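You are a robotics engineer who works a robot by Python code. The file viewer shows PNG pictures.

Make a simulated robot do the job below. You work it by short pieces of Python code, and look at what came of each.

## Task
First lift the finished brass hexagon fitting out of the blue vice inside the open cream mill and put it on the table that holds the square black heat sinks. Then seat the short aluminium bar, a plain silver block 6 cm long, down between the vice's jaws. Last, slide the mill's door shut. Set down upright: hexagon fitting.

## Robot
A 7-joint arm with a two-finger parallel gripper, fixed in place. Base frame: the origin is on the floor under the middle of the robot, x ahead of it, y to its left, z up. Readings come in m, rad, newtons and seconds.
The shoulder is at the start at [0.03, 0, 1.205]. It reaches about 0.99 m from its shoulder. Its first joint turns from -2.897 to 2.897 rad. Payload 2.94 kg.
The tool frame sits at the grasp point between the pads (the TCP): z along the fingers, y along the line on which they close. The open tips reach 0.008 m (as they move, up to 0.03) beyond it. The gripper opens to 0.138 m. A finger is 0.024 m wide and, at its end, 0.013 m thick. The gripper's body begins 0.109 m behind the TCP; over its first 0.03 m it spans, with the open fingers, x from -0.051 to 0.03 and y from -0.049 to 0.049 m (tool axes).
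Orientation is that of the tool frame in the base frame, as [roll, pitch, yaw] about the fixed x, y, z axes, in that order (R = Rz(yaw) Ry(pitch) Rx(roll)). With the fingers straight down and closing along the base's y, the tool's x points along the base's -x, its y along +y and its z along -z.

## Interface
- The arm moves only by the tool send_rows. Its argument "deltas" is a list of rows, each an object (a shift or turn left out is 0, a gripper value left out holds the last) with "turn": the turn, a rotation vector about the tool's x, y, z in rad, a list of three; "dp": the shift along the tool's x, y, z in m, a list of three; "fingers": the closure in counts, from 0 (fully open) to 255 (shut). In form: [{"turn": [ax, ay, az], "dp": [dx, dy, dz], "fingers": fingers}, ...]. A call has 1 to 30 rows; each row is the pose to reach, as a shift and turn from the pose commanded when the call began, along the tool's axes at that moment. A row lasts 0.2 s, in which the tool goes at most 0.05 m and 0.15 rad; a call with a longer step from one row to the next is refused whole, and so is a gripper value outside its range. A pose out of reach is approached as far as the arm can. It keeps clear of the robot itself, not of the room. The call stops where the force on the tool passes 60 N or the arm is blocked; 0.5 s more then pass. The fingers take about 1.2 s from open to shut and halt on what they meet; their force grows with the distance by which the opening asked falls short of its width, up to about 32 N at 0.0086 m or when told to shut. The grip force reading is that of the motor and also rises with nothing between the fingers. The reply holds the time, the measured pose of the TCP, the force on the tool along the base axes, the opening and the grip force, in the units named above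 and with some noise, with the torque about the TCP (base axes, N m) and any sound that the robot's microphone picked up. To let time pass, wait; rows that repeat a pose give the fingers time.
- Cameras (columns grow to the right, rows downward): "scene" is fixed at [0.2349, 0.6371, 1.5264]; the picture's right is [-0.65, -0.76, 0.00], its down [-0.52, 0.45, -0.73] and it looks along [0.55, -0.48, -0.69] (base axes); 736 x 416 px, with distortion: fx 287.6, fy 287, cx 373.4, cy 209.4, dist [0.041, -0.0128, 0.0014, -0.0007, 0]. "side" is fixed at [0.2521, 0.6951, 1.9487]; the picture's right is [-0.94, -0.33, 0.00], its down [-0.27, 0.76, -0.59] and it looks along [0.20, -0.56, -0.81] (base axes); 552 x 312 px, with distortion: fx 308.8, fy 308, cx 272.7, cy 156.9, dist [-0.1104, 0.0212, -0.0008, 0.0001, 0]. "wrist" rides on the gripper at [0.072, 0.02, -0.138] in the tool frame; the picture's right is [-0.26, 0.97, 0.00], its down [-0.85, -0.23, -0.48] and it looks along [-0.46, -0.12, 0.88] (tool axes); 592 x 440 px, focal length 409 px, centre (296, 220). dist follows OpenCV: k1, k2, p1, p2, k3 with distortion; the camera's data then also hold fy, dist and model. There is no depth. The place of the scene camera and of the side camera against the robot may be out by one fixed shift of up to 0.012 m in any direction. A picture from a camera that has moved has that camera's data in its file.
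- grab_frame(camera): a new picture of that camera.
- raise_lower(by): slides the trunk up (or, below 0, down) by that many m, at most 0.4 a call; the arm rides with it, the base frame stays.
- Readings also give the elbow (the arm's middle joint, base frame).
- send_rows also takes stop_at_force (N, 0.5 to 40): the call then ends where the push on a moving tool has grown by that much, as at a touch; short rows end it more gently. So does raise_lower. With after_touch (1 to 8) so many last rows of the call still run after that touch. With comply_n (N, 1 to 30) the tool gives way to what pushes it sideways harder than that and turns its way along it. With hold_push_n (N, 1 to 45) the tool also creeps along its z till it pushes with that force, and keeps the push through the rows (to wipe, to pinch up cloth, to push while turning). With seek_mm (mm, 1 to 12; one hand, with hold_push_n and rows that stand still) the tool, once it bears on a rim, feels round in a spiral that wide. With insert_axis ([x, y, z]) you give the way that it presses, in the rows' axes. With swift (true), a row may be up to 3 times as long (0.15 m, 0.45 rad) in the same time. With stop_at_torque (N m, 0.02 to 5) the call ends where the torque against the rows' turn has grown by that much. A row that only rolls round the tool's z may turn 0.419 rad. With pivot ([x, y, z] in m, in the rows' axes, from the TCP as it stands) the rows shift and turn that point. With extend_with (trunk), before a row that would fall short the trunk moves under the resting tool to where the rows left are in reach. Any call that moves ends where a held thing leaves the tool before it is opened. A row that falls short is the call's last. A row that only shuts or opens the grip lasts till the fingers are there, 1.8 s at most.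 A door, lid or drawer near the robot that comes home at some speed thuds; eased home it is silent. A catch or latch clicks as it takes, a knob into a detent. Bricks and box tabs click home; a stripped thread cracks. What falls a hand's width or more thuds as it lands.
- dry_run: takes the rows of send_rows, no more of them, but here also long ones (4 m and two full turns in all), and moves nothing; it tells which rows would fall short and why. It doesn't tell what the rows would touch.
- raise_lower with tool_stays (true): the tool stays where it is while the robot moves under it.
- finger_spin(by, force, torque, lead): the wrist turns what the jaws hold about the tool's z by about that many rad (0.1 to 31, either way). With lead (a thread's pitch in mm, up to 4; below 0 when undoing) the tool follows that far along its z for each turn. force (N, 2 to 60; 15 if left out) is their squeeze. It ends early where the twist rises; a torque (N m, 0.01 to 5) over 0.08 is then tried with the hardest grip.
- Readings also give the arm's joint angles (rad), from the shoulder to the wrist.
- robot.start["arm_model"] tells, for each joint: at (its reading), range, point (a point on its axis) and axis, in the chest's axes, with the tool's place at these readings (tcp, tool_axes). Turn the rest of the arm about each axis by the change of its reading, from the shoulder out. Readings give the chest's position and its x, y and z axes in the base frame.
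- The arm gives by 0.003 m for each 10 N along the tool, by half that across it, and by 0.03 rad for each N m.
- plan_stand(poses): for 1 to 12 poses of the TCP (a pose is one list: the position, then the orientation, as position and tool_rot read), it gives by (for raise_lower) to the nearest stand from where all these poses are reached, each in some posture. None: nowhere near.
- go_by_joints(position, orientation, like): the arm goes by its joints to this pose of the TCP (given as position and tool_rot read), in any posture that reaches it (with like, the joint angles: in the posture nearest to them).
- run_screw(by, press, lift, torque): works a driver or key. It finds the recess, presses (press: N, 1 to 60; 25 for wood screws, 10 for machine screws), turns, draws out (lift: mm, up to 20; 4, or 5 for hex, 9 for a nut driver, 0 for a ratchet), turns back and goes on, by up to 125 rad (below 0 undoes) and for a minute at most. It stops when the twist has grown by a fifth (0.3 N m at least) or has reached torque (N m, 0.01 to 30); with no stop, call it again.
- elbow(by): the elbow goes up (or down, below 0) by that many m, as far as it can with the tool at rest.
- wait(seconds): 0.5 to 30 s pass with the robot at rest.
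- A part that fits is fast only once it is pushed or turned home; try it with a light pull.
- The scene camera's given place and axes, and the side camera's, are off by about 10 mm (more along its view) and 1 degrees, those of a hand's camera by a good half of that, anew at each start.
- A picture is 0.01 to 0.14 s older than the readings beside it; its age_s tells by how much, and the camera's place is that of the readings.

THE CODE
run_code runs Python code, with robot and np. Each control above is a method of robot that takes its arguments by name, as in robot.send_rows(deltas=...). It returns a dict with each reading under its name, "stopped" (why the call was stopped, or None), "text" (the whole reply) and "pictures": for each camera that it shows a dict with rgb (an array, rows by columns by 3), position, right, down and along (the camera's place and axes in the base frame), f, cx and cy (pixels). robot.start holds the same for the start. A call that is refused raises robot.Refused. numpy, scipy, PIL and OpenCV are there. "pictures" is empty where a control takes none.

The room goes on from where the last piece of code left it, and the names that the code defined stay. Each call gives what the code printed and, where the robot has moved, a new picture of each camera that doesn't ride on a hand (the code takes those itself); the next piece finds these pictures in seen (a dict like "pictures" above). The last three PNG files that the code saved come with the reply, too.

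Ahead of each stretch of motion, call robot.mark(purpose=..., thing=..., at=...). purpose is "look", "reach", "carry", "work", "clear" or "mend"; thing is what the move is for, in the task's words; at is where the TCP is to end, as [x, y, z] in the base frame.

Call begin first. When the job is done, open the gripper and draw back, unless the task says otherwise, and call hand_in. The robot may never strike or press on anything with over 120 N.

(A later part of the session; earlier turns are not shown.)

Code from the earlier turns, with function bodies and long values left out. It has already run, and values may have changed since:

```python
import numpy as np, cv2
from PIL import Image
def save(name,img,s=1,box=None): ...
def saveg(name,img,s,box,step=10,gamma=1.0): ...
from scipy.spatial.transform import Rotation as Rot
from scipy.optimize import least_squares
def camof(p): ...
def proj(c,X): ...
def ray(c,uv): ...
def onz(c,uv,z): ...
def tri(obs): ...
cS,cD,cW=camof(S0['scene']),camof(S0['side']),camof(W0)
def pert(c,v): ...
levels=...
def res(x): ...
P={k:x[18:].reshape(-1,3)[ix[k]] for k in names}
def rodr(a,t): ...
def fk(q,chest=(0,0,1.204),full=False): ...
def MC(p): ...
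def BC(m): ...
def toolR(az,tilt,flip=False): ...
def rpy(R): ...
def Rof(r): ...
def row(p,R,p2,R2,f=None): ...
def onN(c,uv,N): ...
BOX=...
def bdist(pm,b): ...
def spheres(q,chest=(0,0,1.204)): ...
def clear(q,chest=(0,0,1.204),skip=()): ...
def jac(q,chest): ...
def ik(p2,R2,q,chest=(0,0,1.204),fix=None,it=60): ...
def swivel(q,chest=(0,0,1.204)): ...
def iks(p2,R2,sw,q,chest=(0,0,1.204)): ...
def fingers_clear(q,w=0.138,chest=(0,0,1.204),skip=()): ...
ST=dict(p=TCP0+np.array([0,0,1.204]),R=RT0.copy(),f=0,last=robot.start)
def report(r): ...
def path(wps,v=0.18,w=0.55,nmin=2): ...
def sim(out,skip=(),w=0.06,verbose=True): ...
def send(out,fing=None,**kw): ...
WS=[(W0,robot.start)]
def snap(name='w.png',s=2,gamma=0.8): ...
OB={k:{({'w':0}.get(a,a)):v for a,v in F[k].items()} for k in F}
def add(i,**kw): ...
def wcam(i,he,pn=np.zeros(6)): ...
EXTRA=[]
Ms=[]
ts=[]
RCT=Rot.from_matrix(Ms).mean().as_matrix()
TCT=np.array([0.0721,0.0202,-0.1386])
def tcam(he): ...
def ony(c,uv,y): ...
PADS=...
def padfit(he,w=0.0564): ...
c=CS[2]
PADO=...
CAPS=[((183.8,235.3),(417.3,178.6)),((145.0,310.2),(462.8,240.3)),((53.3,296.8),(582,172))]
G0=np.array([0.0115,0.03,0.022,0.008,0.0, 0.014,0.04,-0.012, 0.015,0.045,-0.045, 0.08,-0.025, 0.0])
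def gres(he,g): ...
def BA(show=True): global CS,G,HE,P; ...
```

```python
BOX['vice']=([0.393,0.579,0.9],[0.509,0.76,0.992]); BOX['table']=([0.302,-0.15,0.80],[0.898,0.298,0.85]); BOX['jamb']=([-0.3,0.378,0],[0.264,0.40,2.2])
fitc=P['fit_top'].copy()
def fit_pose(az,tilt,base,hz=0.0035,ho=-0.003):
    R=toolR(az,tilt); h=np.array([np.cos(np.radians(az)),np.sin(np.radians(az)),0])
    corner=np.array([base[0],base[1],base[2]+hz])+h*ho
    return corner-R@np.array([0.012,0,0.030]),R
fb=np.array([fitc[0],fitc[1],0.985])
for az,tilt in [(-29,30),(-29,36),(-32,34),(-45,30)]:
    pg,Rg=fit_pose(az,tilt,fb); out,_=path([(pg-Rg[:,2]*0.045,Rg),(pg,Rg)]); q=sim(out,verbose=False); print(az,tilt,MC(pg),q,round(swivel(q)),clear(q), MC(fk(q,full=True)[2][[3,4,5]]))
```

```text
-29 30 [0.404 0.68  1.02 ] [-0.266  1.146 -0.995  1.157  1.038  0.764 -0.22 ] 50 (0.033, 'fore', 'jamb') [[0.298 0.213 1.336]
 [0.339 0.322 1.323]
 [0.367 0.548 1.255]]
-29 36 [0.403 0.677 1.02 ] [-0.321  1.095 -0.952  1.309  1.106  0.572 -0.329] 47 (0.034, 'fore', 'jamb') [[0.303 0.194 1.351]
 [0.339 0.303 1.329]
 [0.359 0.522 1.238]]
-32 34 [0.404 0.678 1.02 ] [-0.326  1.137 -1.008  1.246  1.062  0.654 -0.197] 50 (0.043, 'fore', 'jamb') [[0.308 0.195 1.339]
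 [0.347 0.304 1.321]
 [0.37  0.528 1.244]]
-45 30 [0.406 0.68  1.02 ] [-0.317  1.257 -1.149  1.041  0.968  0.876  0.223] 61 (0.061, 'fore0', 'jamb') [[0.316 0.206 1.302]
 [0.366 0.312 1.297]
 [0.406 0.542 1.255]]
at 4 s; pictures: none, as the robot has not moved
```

```python
q1=np.array(ST['last']['joint angles'])
for az,tilt,sw in [(-30,33,66),(-30,33,75),(-30,36,75)]:
    pg,Rg=fit_pose(az,tilt,fb); pp=pg-Rg[:,2]*0.035+np.array([0,0,0.015]); qa,e=iks(pp,Rg,sw,q1)
    print(az,tilt,sw,qa)
    for t in np.linspace(0,1,5):
        q=q1+(qa-q1)*t; p,R,pts,_,_=fk(q,full=True); print('  ',round(t,2),MC(p),clear(q),fingers_clear(q,0.06))
    q,_=ik(pg,Rg,qa); print('  final',round(swivel(q)),clear(q),MC(fk(q,full=True)[2][[3,4,5]]).tolist())
```

```text
-30 33 66 [-0.437  1.206 -1.315  1.297  1.33   0.887 -0.337]
   0.0 [0.42  0.531 1.123] (0.098, 'wrist', 'jamb') (0.116, 'vice')
   0.25 [0.419 0.563 1.11 ] (0.082, 'wrist', 'head') (0.097, 'vice')
   0.5 [0.416 0.595 1.096] (0.065, 'wrist', 'head') (0.082, 'vice')
   0.75 [0.409 0.628 1.081] (0.059, 'wrist', 'head') (0.062, 'cyl')
   1.0 [0.398 0.66  1.065] (0.048, 'fore', 'jamb') (0.043, 'cyl')
  final 66 (0.051, 'fore', 'jamb') [[0.3277535434978171, 0.18913656646520577, 1.2966647929031918], [0.36135058707202455, 0.3011083121621106, 1.2897008264572305], [0.3650873347496456, 0.5354250041819663, 1.2483141793634405]]
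-30 33 75 [-0.455  1.297 -1.447  1.297  1.466  0.982 -0.357]
   0.0 [0.42  0.531 1.123] (0.098, 'wrist', 'jamb') (0.116, 'vice')
   0.25 [0.417 0.563 1.11 ] (0.081, 'wrist', 'head') (0.097, 'vice')
   0.5 [0.413 0.596 1.097] (0.064, 'wrist', 'head') (0.083, 'vice')
   0.75 [0.407 0.629 1.082] (0.057, 'wrist', 'head') (0.062, 'cyl')
   1.0 [0.398 0.66  1.065] (0.052, 'fore', 'jamb') (0.043, 'cyl')
  final 75 (0.055, 'fore', 'jamb') [[0.33622198498104083, 0.18570066719990838, 1.2708258240341785], [0.36802016585449865, 0.2984022366575694, 1.2693554720630988], [0.3650873346467293, 0.5354250045367127, 1.248314179136655]]
-30 36 75 [-0.501  1.303 -1.45   1.376  1.523  0.919 -0.413]
   0.0 [0.42  0.531 1.123] (0.098, 'wrist', 'jamb') (0.116, 'vice')
   0.25 [0.418 0.561 1.107] (0.086, 'wrist', 'head') (0.095, 'vice')
   0.5 [0.413 0.593 1.093] (0.074, 'wrist', 'head') (0.079, 'vice')
   0.75 [0.407 0.625 1.078] (0.064, 'fore', 'jamb') (0.06, 'cyl')
   1.0 [0.398 0.657 1.063] (0.051, 'fore', 'jamb') (0.041, 'cyl')
  final 75 (0.055, 'fore', 'jamb') [[0.3430415927534844, 0.17258697826785266, 1.269305571483696], [0.3715744787347066, 0.28610023439481486, 1.2653628438698197], [0.361622783504488, 0.5224951218780182, 1.2398765547352977]]
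at 4 s; pictures: none, as the robot has not moved
```

```python
AZF,TF=-30,33
pg,Rg=fit_pose(AZF,TF,fb); pp=pg-Rg[:,2]*0.035+np.array([0,0,0.012]); qa,e=iks(pp,Rg,75,q1)
robot.mark(purpose='reach',thing='brass hexagon fitting',at=pg.tolist())
r=robot.go_by_joints(position=pp.tolist(),orientation=rpy(Rg),like=qa.tolist()); ST['p'],ST['R']=pp,Rg; report(r)
snap('w2.png')
c=wcam(3,HE); print({k:proj(c,P[k])[0] for k in ['fit_top','jaw1_br','jaw1_fr','jaw1_bl','jaw1_fl','jaw2_fl']})
```

```text
t 5.4 stop None | M [0.3989, 0.6594, 1.0612] err mm [ 0.5 -0.7 -0.3] rot [-0.    -0.001 -0.004]
  F(M) [-0.6  0.   0.8] T [0.0, -0.03, 0.03] w 0.0564 gf 0.0 q [-0.445  1.241 -1.358  1.3    1.382  0.915 -0.353] sw 69 chest [-0.0011, -0.0003, 1.204] (0.049, 'fore', 'jamb')
wrist pic 3
{'fit_top': array([297.461, 157.58 ]), 'jaw1_br': array([273.506,  91.619]), 'jaw1_fr': array([273.304,  12.979]), 'jaw1_bl': array([500.249,  76.613]), 'jaw1_fl': array([545.735,  -3.243]), 'jaw2_fl': array([461.423, 138.947])}
at 5 s; pictures: scene, side, w2.png
```

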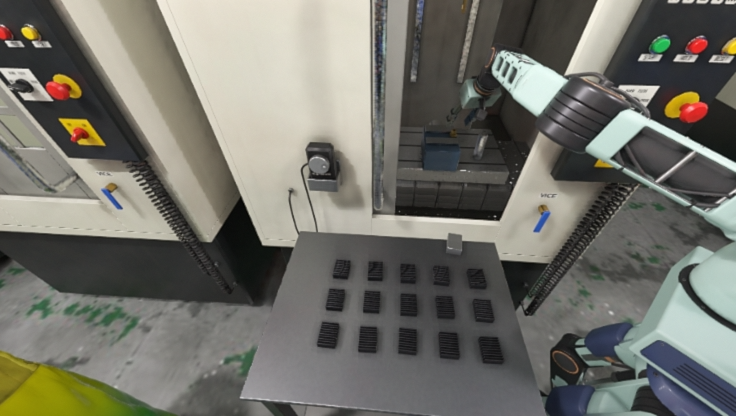

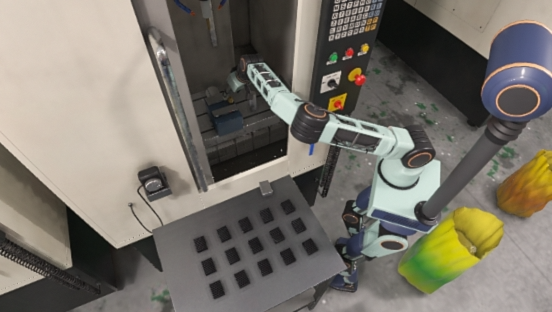

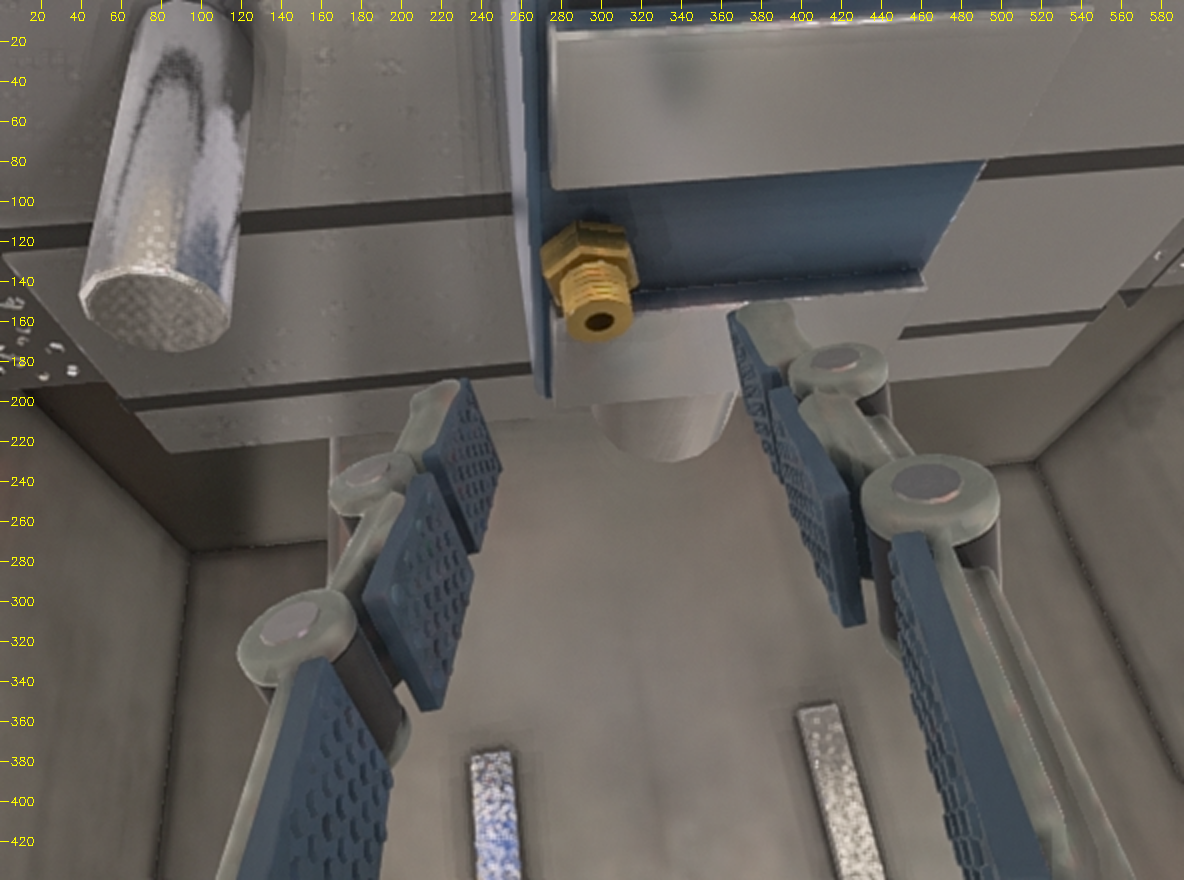

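```python
saveg('a.png',WS[3][0]['rgb'],6,(250,0,400,210),gamma=0.7)
saveg('b.png',WS[3][0]['rgb'],6,(420,0,570,180),gamma=0.7)
```

```text
at 5 s; pictures: a.png, b.png
```

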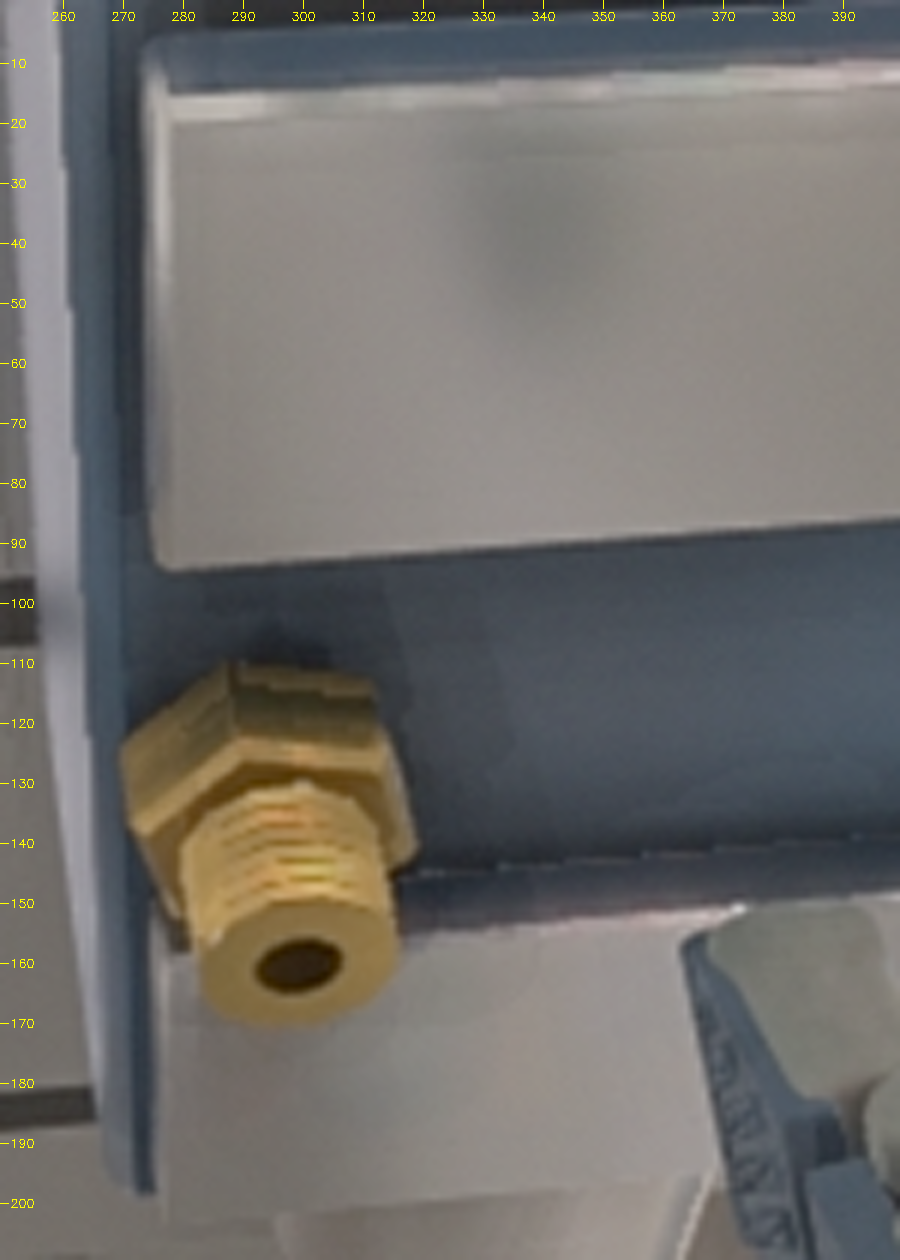

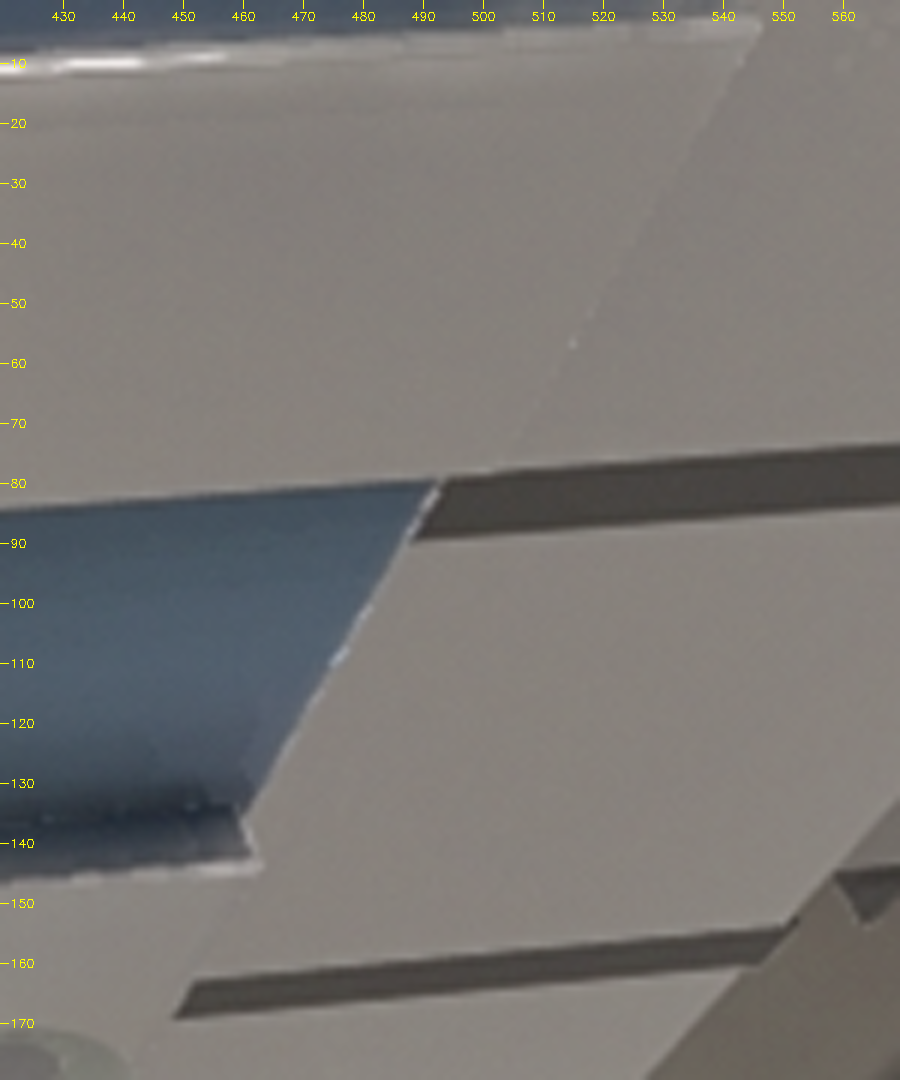

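```python
add(3,fit_top=(299.1,160.3),jaw1_br=(275.3,94.8),jaw1_fr=(275.5,17.5),jaw1_fl=(546.5,4),jaw1_bl=(502,77.8),jaw2_fl=(463,143.5))
BA(show=('fit','vice','jaw','bar','tab'))
c=CS[3]; zj=P['jaw1_br'][2]
print('jaw1 inner',[np.round(MC(onz(c,uv,zj)),4).tolist() for uv in [(280,94.6),(400,86),(480,80)]])
print('jaw2 top',[np.round(MC(onz(c,uv,zj)),4).tolist() for uv in [(278,158.5),(320,155),(372,151),(460,143.7)]])
for dz in (0.005,0.006,0.007): print('jaw2 foot',dz,[np.round(MC(onz(c,uv,zj-dz)),4).tolist() for uv in [(320,145),(399,138.7),(457,133.7)]])
for z in (0.985,): print([np.round(MC(onz(c,uv,z)),4).tolist() for uv in [(269.5,123.5),(287.5,109.5),(311.5,112.5)]])
for z in (0.993,0.994): print([np.round(MC(onz(c,uv,z)),4).tolist() for uv in [(272.5,139),(290,125.5),(313.5,128.5),(319.3,142)]])
```

```text
HE [-0.0043, -0.0042, 0.0021, 0.0058, -0.004, -0.0015] sd [0.0004, 0.0008, 0.0012, 0.0025, 0.0021, 0.0014]
G [0.0118, 0.0324, 0.0282, 0.0071, 0.0003, 0.0132, 0.0421, -0.0075, 0.0137, 0.0429, -0.0482, 0.0828, -0.0286, 0.0014]
[-0.3  0.2 -0.5 -0.9 -1.1  0.9  0.2  0.8  0.1  0.7  0.3 -0.2 -0.7 -0.5 -0.2 -0.1 -0.3  0.2 -0.9 -0.1  1.4 -1.2  0.1  0.3 -0.7  0.1 -0.2 -0.6  0.4 -0.3 -0.3  0.9 -0.1
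  0.1 -0.5 -0.3  0.1  0.6 -0.1 -0.5  0.5 -1.   1.2  0.7 -0.4  0.4  2.7 -0.4 -0.2]
fit_top [0.4063, 0.6877, 1.0091] {0: [0.2, 0.3], 's': [0.0, 0.1], 'd': [-0.1, 0.0], 1: [-0.1, -0.2], 2: [-0.1, -0.2], 3: [0.0, 0.1]}
vice_fr_top [0.3936, 0.5802, 0.9862] {0: [-0.0, -0.5], 's': [0.1, 0.8], 'd': [-0.0, -0.1], 2: [0.2, 0.2]}
vice_fl_top [0.5084, 0.5808, 0.986] {0: [-0.1, -1.1], 's': [0.7, -0.3], 'd': [0.4, 0.9], 1: [-0.0, 0.4], 2: [0.3, 0.1]}
vice_fr_bot [0.3939, 0.5835, 0.9029] {0: [-0.1, 0.5], 's': [-0.8, -0.2], 'd': [0.4, 0.0], 2: [-0.1, -0.1]}
vice_fl_bot [0.5097, 0.5828, 0.903] {0: [-0.0, 0.0], 's': [-0.7, 0.3], 'd': [0.1, -0.2], 1: [-0.1, -0.0]}
jaw1_bl [0.5068, 0.6589, 0.993] {0: [0.6, -0.2], 's': [0.1, 0.5], 'd': [-0.4, 0.2], 1: [-0.1, -0.7], 2: [-0.4, -0.3], 3: [0.1, 0.9]}
jaw1_fl [0.5063, 0.6207, 0.9927] {0: [-0.5, 0.9], 's': [0.4, -0.6], 'd': [-0.7, 0.0], 1: [0.0, 0.4], 2: [0.4, 0.5], 3: [-0.1, -0.8]}
jaw2_fl [0.5065, 0.7063, 0.9931] {0: [0.3, 0.8], 's': [-0.4, -0.3], 'd': [-0.5, -1.0], 1: [-0.3, 0.0], 3: [-0.2, -0.4]}
bar_a [0.4121, 0.242, 0.8753] {0: [-0.3, 0.0], 's': [-0.2, 0.6], 'd': [-0.5, 0.5]}
bar_b [0.4516, 0.2473, 0.875] {0: [0.3, 0.1], 's': [0.4, 0.0], 'd': [0.3, -0.3]}
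bar_c [0.4426, 0.3062, 0.8751] {0: [-0.0, -0.3], 's': [-0.3, -0.4], 'd': [-0.2, -0.2]}
bar_d [0.4033, 0.2996, 0.8751] {0: [0.2, 0.1], 's': [0.2, 0.1], 'd': [0.4, -0.2]}
tab_c [0.3032, 0.2991, 0.8493] {0: [-0.0, 0.0], 's': [-0.3, 0.0], 'd': [0.4, -0.0]}
tab_fl [0.8985, 0.2974, 0.8493] {'s': [0.3, -0.6], 'd': [-0.1, 1.4]}
jaw1_br [0.3963, 0.6588, 0.9929] {0: [-0.1, -0.1], 1: [-0.1, -0.5], 2: [0.1, 0.1], 3: [0.0, 0.1]}
jaw1_fr [0.3965, 0.6208, 0.9928] {0: [0.0, 1.3], 1: [0.1, -0.3], 2: [-0.3, 0.1], 3: [0.0, -0.1]}
jaw1 inner [[0.3984, 0.6589, 0.9929], [0.4553, 0.6589, 0.9929], [0.4953, 0.6588, 0.9929]]
jaw2 top [[0.3977, 0.7055, 0.9929], [0.4214, 0.7057, 0.9929], [0.4517, 0.7063, 0.9929], [0.505, 0.7068, 0.9929]]
jaw2 foot 0.005 [[0.4221, 0.7032, 0.9879], [0.4684, 0.7036, 0.9879], [0.5036, 0.7036, 0.9879]]
jaw2 foot 0.006 [[0.4224, 0.7044, 0.9869], [0.469, 0.7048, 0.9869], [0.5045, 0.7049, 0.9869]]
jaw2 foot 0.007 [[0.4227, 0.7056, 0.9859], [0.4696, 0.7061, 0.9859], [0.5053, 0.7061, 0.9859]]
[[0.3941, 0.6858, 0.985], [0.4034, 0.6767, 0.985], [0.4159, 0.6802, 0.985]]
[[0.3948, 0.6888, 0.993], [0.4036, 0.6797, 0.993], [0.4159, 0.6834, 0.993], [0.42, 0.6944, 0.993]]
[[0.3946, 0.6876, 0.994], [0.4035, 0.6786, 0.994], [0.4157, 0.6822, 0.994], [0.4197, 0.6932, 0.994]]
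at 5 s; pictures: none, as the robot has not moved
```

```python
fb=np.array([P['fit_top'][0],P['fit_top'][1],0.9865])
pg,Rg=fit_pose(AZF,TF,fb,hz=0.0028,ho=-0.003); print(MC(pg))
out,_=path([(pg,Rg)],v=0.06); n=len(out)
r=send(out,np.linspace(160,185,n))
snap('w1.png')
if r['stopped'] is None and np.linalg.norm(r['contact_force'])<4:
    r=send([(pg,Rg,0)],255)
    snap('w2.png')
```

```text
[0.404 0.679 1.021]
t 6.8 stop None | M [0.4042, 0.6801, 1.0202] err mm [ 0.3  1.3 -0.8] rot [ 0.001  0.005 -0.004]
  F(M) [-0.6  1.1  0.8] T [0.02, 0.0, 0.02] w 0.0375 gf 0.0 q [-0.382  1.314 -1.319  1.211  1.41   0.881 -0.323] sw 70 chest [-0.0005, 0.0005, 1.2033] (0.053, 'fore', 'jamb')
   ["joints allow a turn about the tool's z of: [3.316, -4.014]"]
wrist pic 4
t 7.5 stop None | M [0.4043, 0.6797, 1.0203] err mm [ 0.4  1.  -0.7] rot [-0.002  0.002 -0.001]
  F(M) [0.4 0.8 0.1] T [0.07, -0.02, 0.02] w 0.0229 gf 32.0 q [-0.382  1.311 -1.314  1.216  1.415  0.878 -0.33 ] sw 70 chest [-0.0006, 0.0005, 1.2033] (0.052, 'fore', 'jamb')
   ['mean force: [0.06, -0.01, 0.04]', "joints allow a turn about the tool's z of: [3.316, -4.014]"]
wrist pic 5
at 8 s; pictures: scene, side, w1.png, w2.png
```

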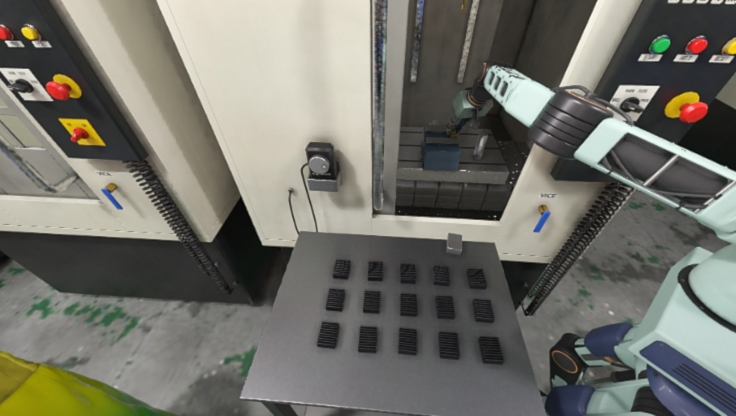

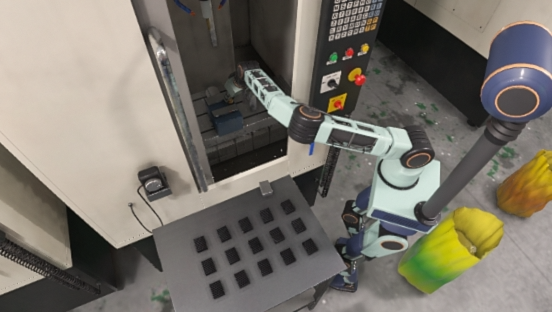

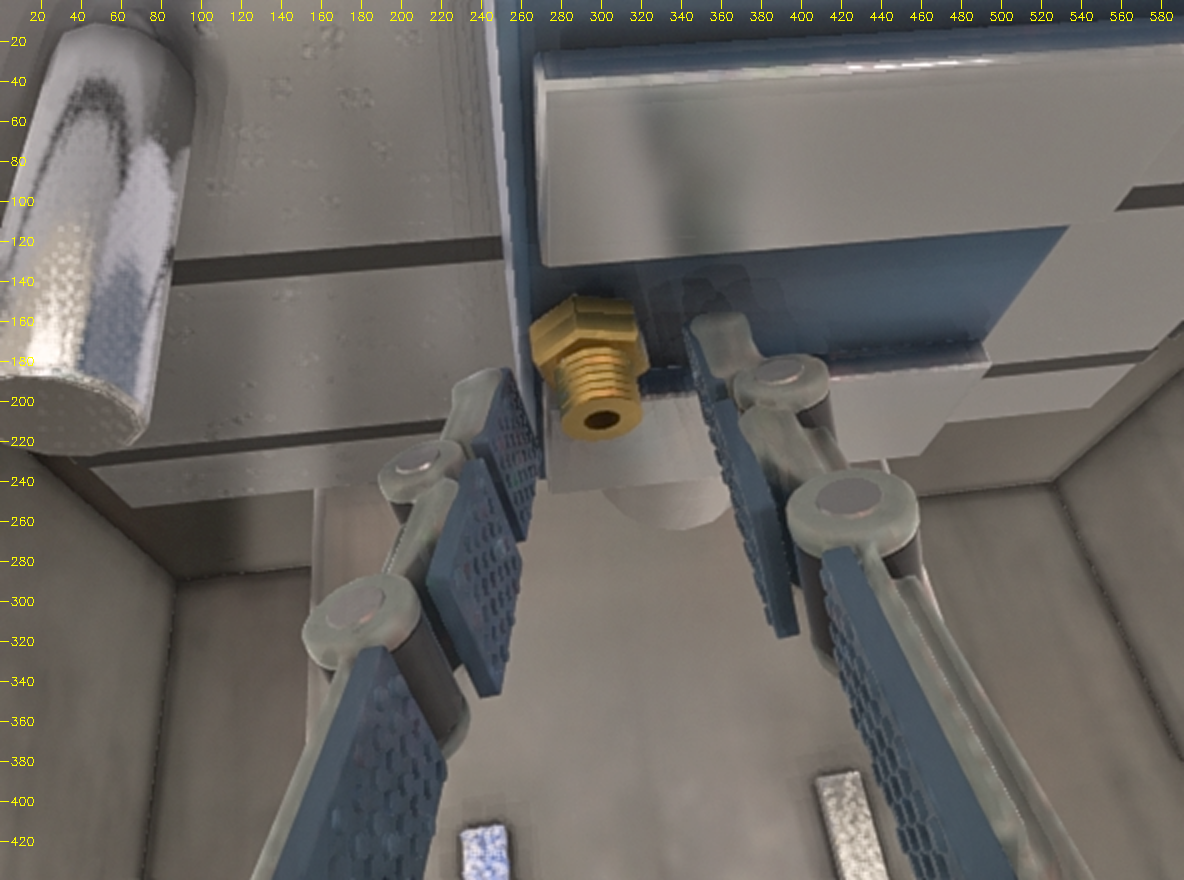

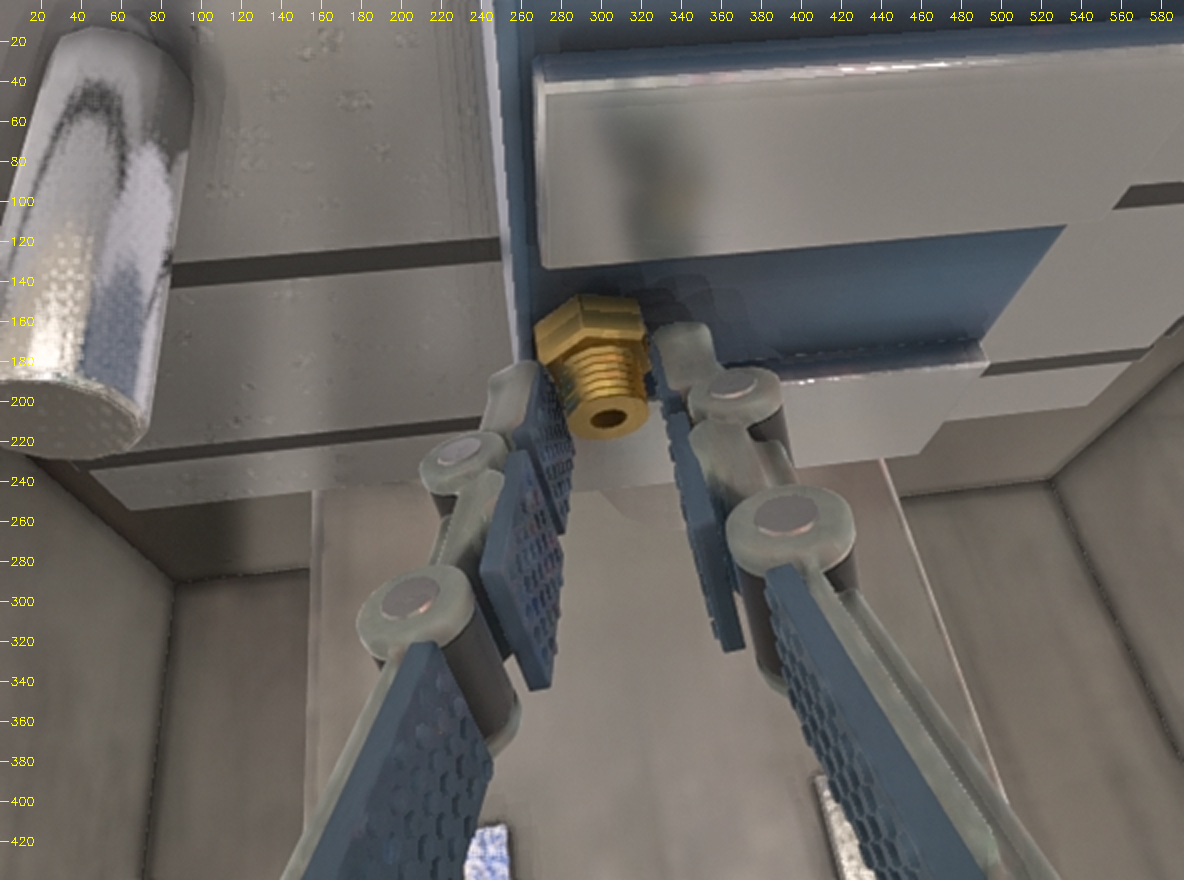

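```python
GF=dict(p=np.array(ST['last']['position']),R=Rof(ST['last']['tool_rot']))
c=wcam(5,HE); ct=tcam(HE)
im=WS[5][0]['rgb'].copy(); box=(240,130,370,240); s=9
cimg=cv2.resize(((im[box[1]:box[3],box[0]:box[2]]/255.)**0.7*255).astype(np.uint8),None,fx=s,fy=s,interpolation=cv2.INTER_CUBIC)
def draw(cimg,uv,box,s,col,closed=True):
    pts=np.round((np.array(uv)-box[:2]+0.5)*s).astype(np.int32); cv2.polylines(cimg,[pts],closed,col,1,cv2.LINE_AA)
for sy in(-1,1): draw(cimg,proj(ct,[[0.0118,sy*0.0125,0.030],[-0.0118,sy*0.0125,0.030],[-0.0118,sy*0.0125,-0.002],[0.0118,sy*0.0125,-0.002]]),np.array(box),s,(255,0,0))
for z in (0,0.008): draw(cimg,proj(c,[BC(MC(fb)+np.array([0.0133*np.cos(a),0.0133*np.sin(a),z])) for a in np.radians(15+60*np.arange(6))]),np.array(box),s,(0,255,0))
Image.fromarray(cimg).save('a.png')
for k,uv in dict(hs11=(476.5,276.5),hs15=(342,267.5),hs21=(483,309),hs25=(335,298),hs31=(490,348),hs35=(328,333),t1=(241,397),t2=(545,415)).items(): print(k,MC(onz(CS['s'],uv,0.867 if k[0]=='h' else 0.849)))
```

```text
hs11 [0.383 0.161 0.867]
hs15 [0.741 0.161 0.867]
hs21 [0.383 0.071 0.867]
hs25 [0.744 0.07  0.867]
hs31 [ 0.386 -0.019  0.867]
hs35 [ 0.744 -0.017  0.867]
t1 [ 0.895 -0.146  0.849]
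t2 [ 0.303 -0.127  0.849]
at 8 s; pictures: a.png
```

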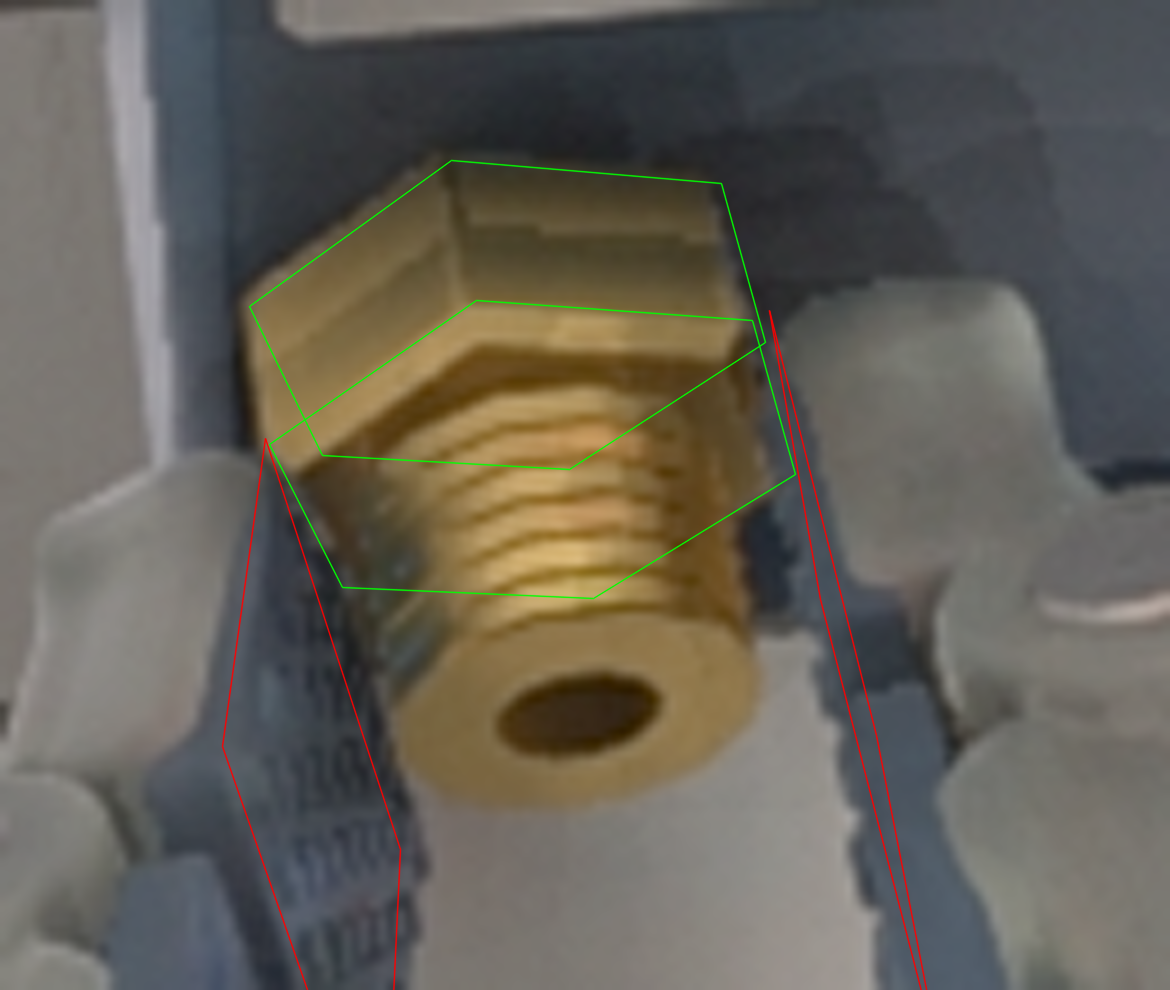

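```python
AZB=36.5
fit_in_tool=GF['R'].T@(fb-GF['p']); print(fit_in_tool)
Rp=toolR(AZB,TF); spot=BC([0.535,0.247,0.8493]); pl=spot-Rp@fit_in_tool; print(MC(pl))
m0=MC(ST['p'])
wps=[(BC(m0+[0,-0.001,0.025]),toolR(-30,TF)),(BC([0.42,0.635,1.075]),toolR(-30,TF)),(BC([0.455,0.50,1.07]),toolR(-22,TF)),(BC([0.49,0.35,1.01]),toolR(8,TF)),(BC(MC(pl)+[-0.006,0.012,0.06]),toolR(33,TF)),(pl+[0,0,0.012],Rp)]
out,s_=path(wps,v=0.17,w=0.55); print(len(out)); qe=sim(out,w=0.023)
print(robot.dry_run(deltas=[row(ST['p'],ST['R'],o[0],o[1]) for o in out])['text'])
```

```text
[ 0.011 -0.     0.033]
[0.527 0.246 0.883]
18
[0.404 0.678 1.039] [-0.385  1.29  -1.334  1.212  1.395  0.902 -0.317] 70 0.0 (0.051, 'fore', 'jamb') (0.025, 'vice')
[0.409 0.664 1.064] [-0.431  1.252 -1.364  1.245  1.365  0.93  -0.302] 70 0.0 (0.056, 'fore', 'jamb') (0.05, 'vice')
[0.421 0.631 1.075] [-0.529  1.222 -1.39   1.337  1.349  0.928 -0.295] 70 0.0 (0.066, 'wrist', 'head') (0.061, 'vice')
[0.43  0.6   1.075] [-0.62   1.202 -1.399  1.432  1.351  0.908 -0.316] 69 0.0 (0.076, 'fore', 'jamb') (0.06, 'vice')
[0.439 0.567 1.074] [-0.712  1.177 -1.404  1.53   1.361  0.884 -0.359] 68 0.0 (0.074, 'wrist', 'jamb') (0.059, 'vice')
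[0.447 0.534 1.072] [-0.802  1.149 -1.407  1.623  1.376  0.86  -0.414] 66 0.0 (0.074, 'wrist', 'jamb') (0.065, 'vice')
[0.455 0.501 1.07 ] [-0.887  1.121 -1.409  1.706  1.393  0.836 -0.471] 65 0.0 (0.076, 'wrist', 'jamb') (0.081, 'vice')
[0.462 0.47  1.065] [-0.962  1.089 -1.399  1.786  1.426  0.807 -0.561] 63 0.0 (0.079, 'wrist', 'jamb') (0.1, 'vice')
[0.469 0.438 1.054] [-1.024  1.049 -1.37   1.869  1.489  0.773 -0.71 ] 59 0.0 (0.083, 'wrist', 'jamb') (0.09, 'door')
[0.476 0.406 1.04 ] [-1.068  1.008 -1.328  1.946  1.575  0.747 -0.897] 56 0.0 (0.088, 'wrist', 'jamb') (0.084, 'door')
[0.483 0.377 1.025] [-1.097  0.979 -1.284  2.008  1.671  0.742 -1.092] 53 0.0 (0.094, 'wrist', 'jamb') (0.086, 'door')
[0.49  0.349 1.01 ] [-1.118  0.968 -1.246  2.053  1.758  0.757 -1.262] 52 0.0 (0.101, 'wrist', 'jamb') (0.096, 'door')
[0.498 0.323 0.996] [-1.134  0.969 -1.213  2.085  1.831  0.79  -1.413] 51 0.0 (0.11, 'wrist', 'jamb') (0.105, 'door')
[0.507 0.296 0.981] [-1.143  0.981 -1.179  2.104  1.893  0.837 -1.556] 50 0.0 (0.117, 'wrist', 'jamb') (0.102, 'handle')
[0.515 0.273 0.964] [-1.143  1.006 -1.143  2.109  1.946  0.885 -1.676] 50 0.0 (0.125, 'wrist', 'jamb') (0.084, 'sinks')
[0.521 0.258 0.943] [-1.133  1.045 -1.102  2.104  2.001  0.921 -1.767] 51 0.0 (0.121, 'cam', 'sinks') (0.058, 'sinks')
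[0.525 0.248 0.913] [-1.112  1.108 -1.048  2.087  2.081  0.946 -1.843] 52 0.0 (0.091, 'cam', 'sinks') (0.028, 'sinks')
[0.527 0.246 0.895] [-1.099  1.147 -1.018  2.073  2.127  0.956 -1.876] 52 0.0 (0.073, 'cam', 'sinks') (0.014, 'sinks')
every row is in reach
at 8 s; pictures: scene, side
```

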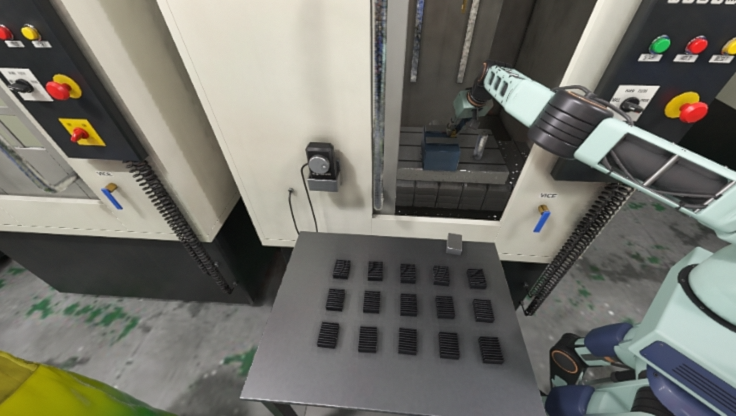

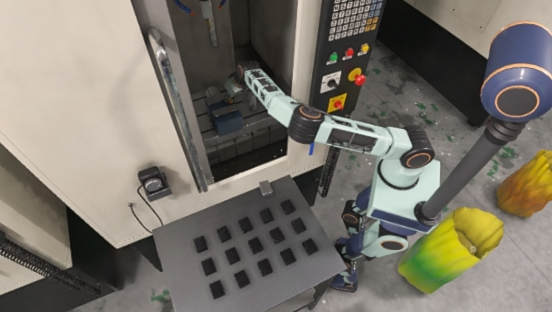

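```python
wps[-1]=(pl+[0,0,0.010],Rp)
out,s_=path(wps,v=0.14,w=0.5); print(len(out))
out=[(ST['p']+np.array([0,0,0.005]),ST['R'],0)]+out
robot.mark(purpose='carry',thing='brass hexagon fitting',at=pl.tolist())
r=send(out,255)
snap('w2.png')
```

```text
21
t 12.4 stop None | M [0.5279, 0.2434, 0.8927] err mm [ 1.1 -2.2 -0.4] rot [-0.    -0.003 -0.001]
  F(M) [-0.5  0.9  0.1] T [-0.03, -0.02, -0.02] w 0.0229 gf 31.6 q [-1.127  1.194 -1.047  2.073  2.15   0.991 -1.85 ] sw 55 chest [0.0006, -0.0007, 1.2055] (0.07, 'cam', 'sinks')
   ["joints allow a turn about the tool's z of: [6.283, -1.745]"]
wrist pic 6
at 12 s; pictures: scene, side, w2.png
```

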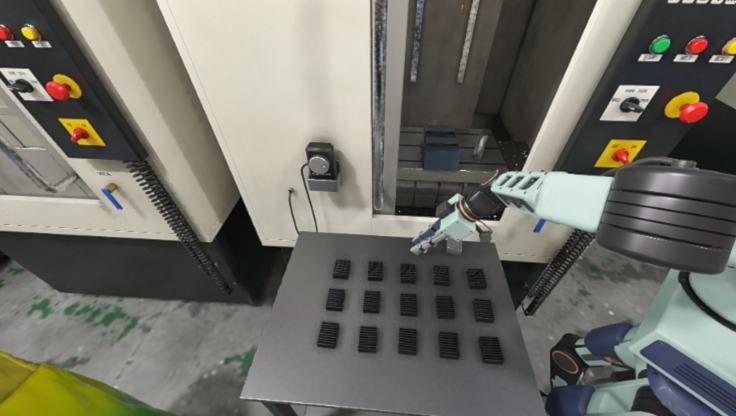

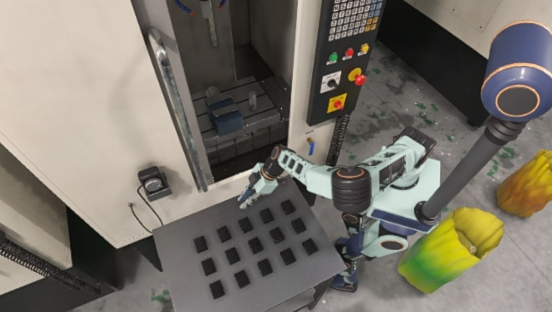

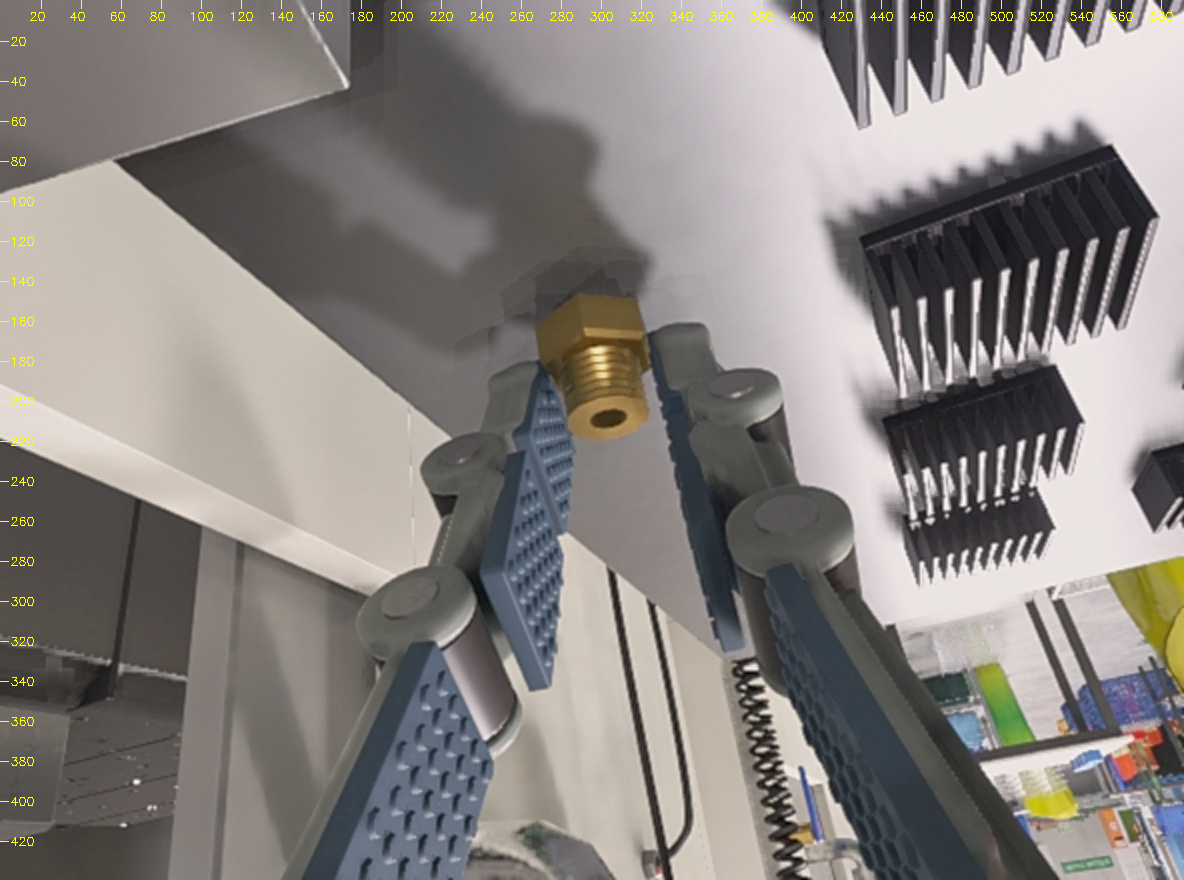

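```python
p0=ST['p'].copy()
out=[(p0+np.array([0,0,-d]),Rp,0) for d in (0.003,0.006,0.008,0.0095,0.011,0.0125,0.014)]
r=send(out,255,stop_at_force=2.5)
snap('w2.png')
```

```text
t 13.8 stop stopped in row 5: the force on the tool changed by as much as was asked; the commanded pose now lies on the row's line, as far along as the tool got | M [0.5267, 0.2459, 0.885] err mm [0. 0. 0.] rot [0. 0. 0.]
  F(M) [ 0.4 -0.4 -0.1] T [0.04, 0.02, 0.0] w 0.0229 gf 32.1 q [-1.119  1.206 -1.037  2.068  2.164  0.993 -1.859] sw 55 chest [0.0005, -0.0008, 1.2055] (0.065, 'cam', 'sinks')
   ["joints allow a turn about the tool's z of: [6.283, -1.745]", "stopped in row 5: the force on the tool changed by as much as was asked; the commanded pose now lies on the row's line, as far along as the tool got"]
wrist pic 7
at 14 s; pictures: scene, side, w2.png
```

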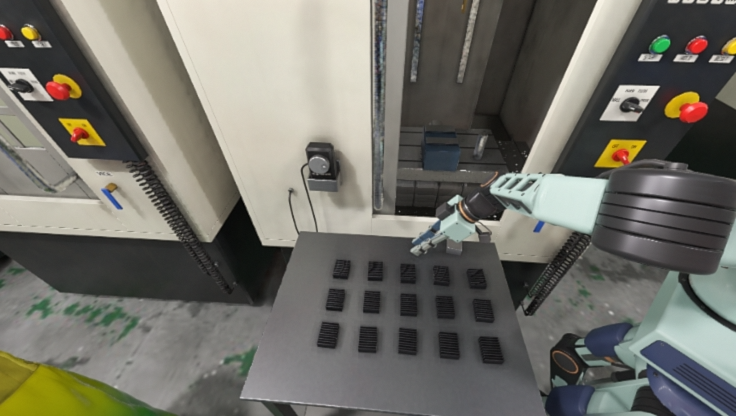

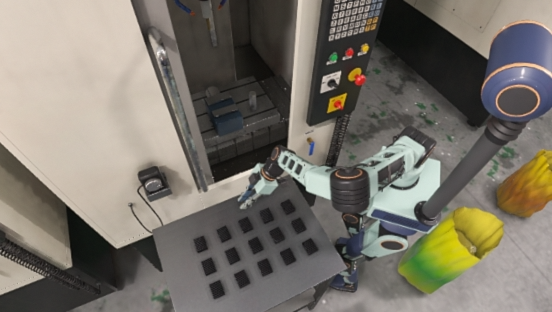

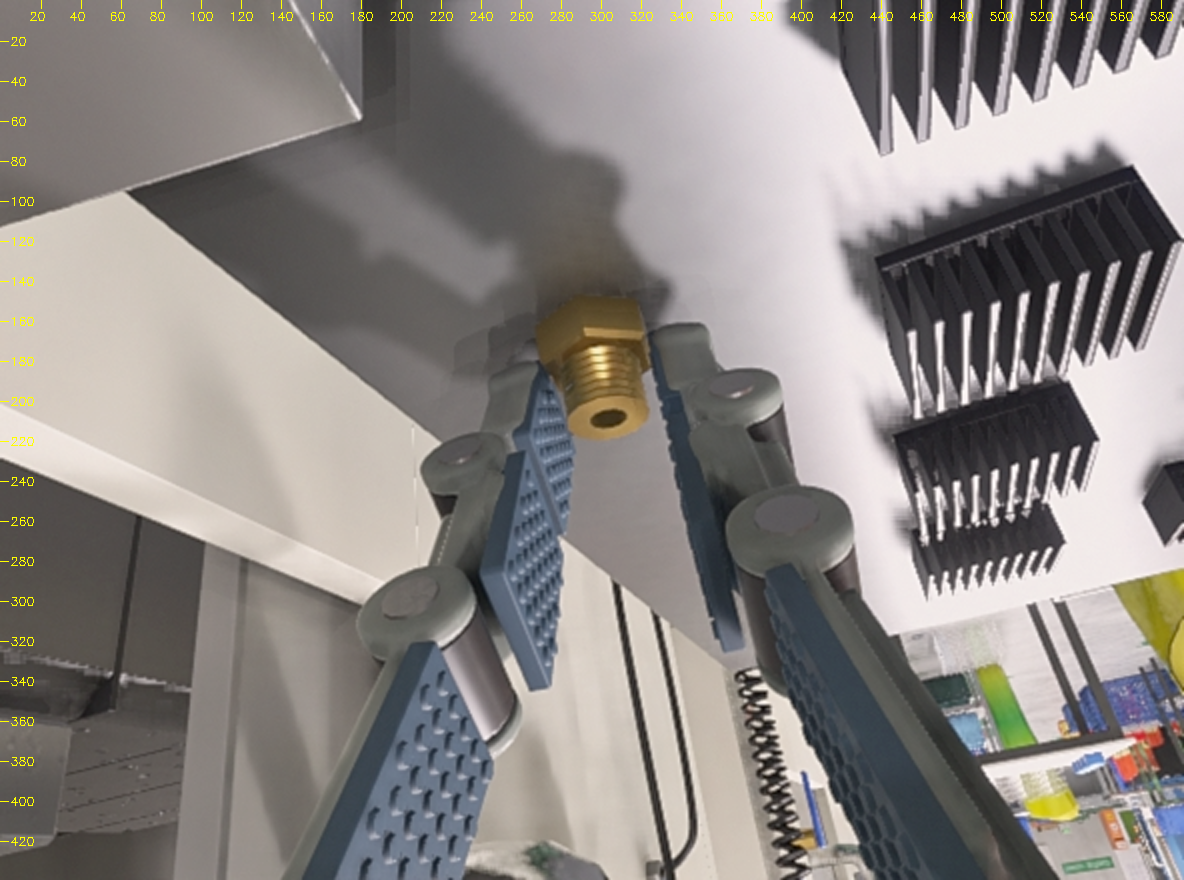

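```python
ST['R']=Rp.copy(); ST['p']=np.array([p0[0],p0[1],ST['last']['position'][2]])
barc=np.mean([P[k] for k in('bar_a','bar_b','bar_c','bar_d')],0)
def bar_pose(az,tilt,base,hz=0.006,ho=-0.0035):
    R=toolR(az,tilt); h=np.array([np.cos(np.radians(az)),np.sin(np.radians(az)),0])
    return np.array(base)+[0,0,hz]+h*ho-R@np.array([0.012,0,0.028]),R
pb,Rb=bar_pose(36.3,TF,[barc[0],barc[1],0.8498]); ppb=pb-Rb[:,2]*0.04+[0,0,0.018]; print(MC(pb),MC(ppb))
robot.mark(purpose='clear',thing='brass hexagon fitting',at=(ST['p']+[0,0,0.04]).tolist())
r=send([(ST['p'],Rp,0)],180)
m0=MC(ST['p'])
out,_=path([(BC(m0+[-0.012,-0.002,0.032]),Rp),(BC([0.465,0.255,0.945]),Rp),(ppb,Rb)],v=0.13); sim(out,w=0.085)
n=len(out); fing=[180,180]+list(np.linspace(170,95,n-2))
robot.mark(purpose='reach',thing='short aluminium bar',at=pb.tolist())
r=send(out,fing)
snap('w2.png')
```

```text
[0.419 0.272 0.886] [0.397 0.269 0.937]
t 14.5 stop None | M [0.5272, 0.2448, 0.8858] err mm [ 0.4 -0.8  0.8] rot [ 0.001 -0.001 -0.   ]
  F(M) [-0.4 -0.4 -0.3] T [0.02, 0.0, -0.01] w 0.0402 gf 0.1 q [-1.119  1.206 -1.037  2.065  2.164  0.991 -1.857] sw 55 chest [0.0006, -0.0008, 1.2055] (0.065, 'cam', 'sinks')
   ['mean force: [-0.45, 0.09, -0.12]', "joints allow a turn about the tool's z of: [6.283, -1.745]"]
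[0.524 0.244 0.897] [-1.131  1.181 -1.054  2.087  2.142  0.994 -1.854] 55 0.0 (0.075, 'cam', 'sinks') (0.0, 'sinks')
[0.515 0.244 0.917] [-1.15   1.135 -1.091  2.127  2.098  1.004 -1.852] 54 0.0 (0.095, 'cam', 'sinks') (0.02, 'sinks')
[0.498 0.247 0.933] [-1.156  1.099 -1.127  2.177  2.067  1.028 -1.875] 54 0.0 (0.11, 'cam', 'sinks') (0.035, 'sinks')
[0.476 0.252 0.943] [-1.147  1.073 -1.16   2.231  2.045  1.063 -1.919] 54 0.0 (0.1, 'wrist', 'panel') (0.046, 'sinks')
[0.454 0.257 0.945] [-1.128  1.066 -1.175  2.28   2.047  1.101 -1.976] 54 0.0 (0.08, 'wrist', 'panel') (0.048, 'sinks')
[0.432 0.262 0.944] [-1.101  1.066 -1.183  2.326  2.053  1.141 -2.037] 55 0.0 (0.061, 'wrist', 'panel') (0.048, 'sinks')
[0.409 0.267 0.941] [-1.065  1.074 -1.185  2.371  2.064  1.185 -2.104] 55 0.0 (0.042, 'wrist', 'panel') (0.046, 'sinks')
[0.397 0.269 0.937] [-1.042  1.082 -1.182  2.392  2.072  1.21  -2.141] 55 0.0 (0.034, 'wrist', 'panel') (0.044, 'sinks')
t 16.5 stop None | M [0.3977, 0.2705, 0.9394] err mm [0.4 1.4 2. ] rot [-0.002 -0.004 -0.002]
  F(M) [ 0.4 -0.7  0.2] T [0.03, -0.02, -0.02] w 0.0865 gf 0.0 q [-1.033  1.068 -1.178  2.391  2.065  1.201 -2.15 ] sw 55 chest [0.0006, -0.0008, 1.2055] (0.032, 'wrist', 'panel')
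   ["joints allow a turn about the tool's z of: [6.283, -1.396]"]
wrist pic 8
at 16 s; pictures: scene, side, w2.png
```

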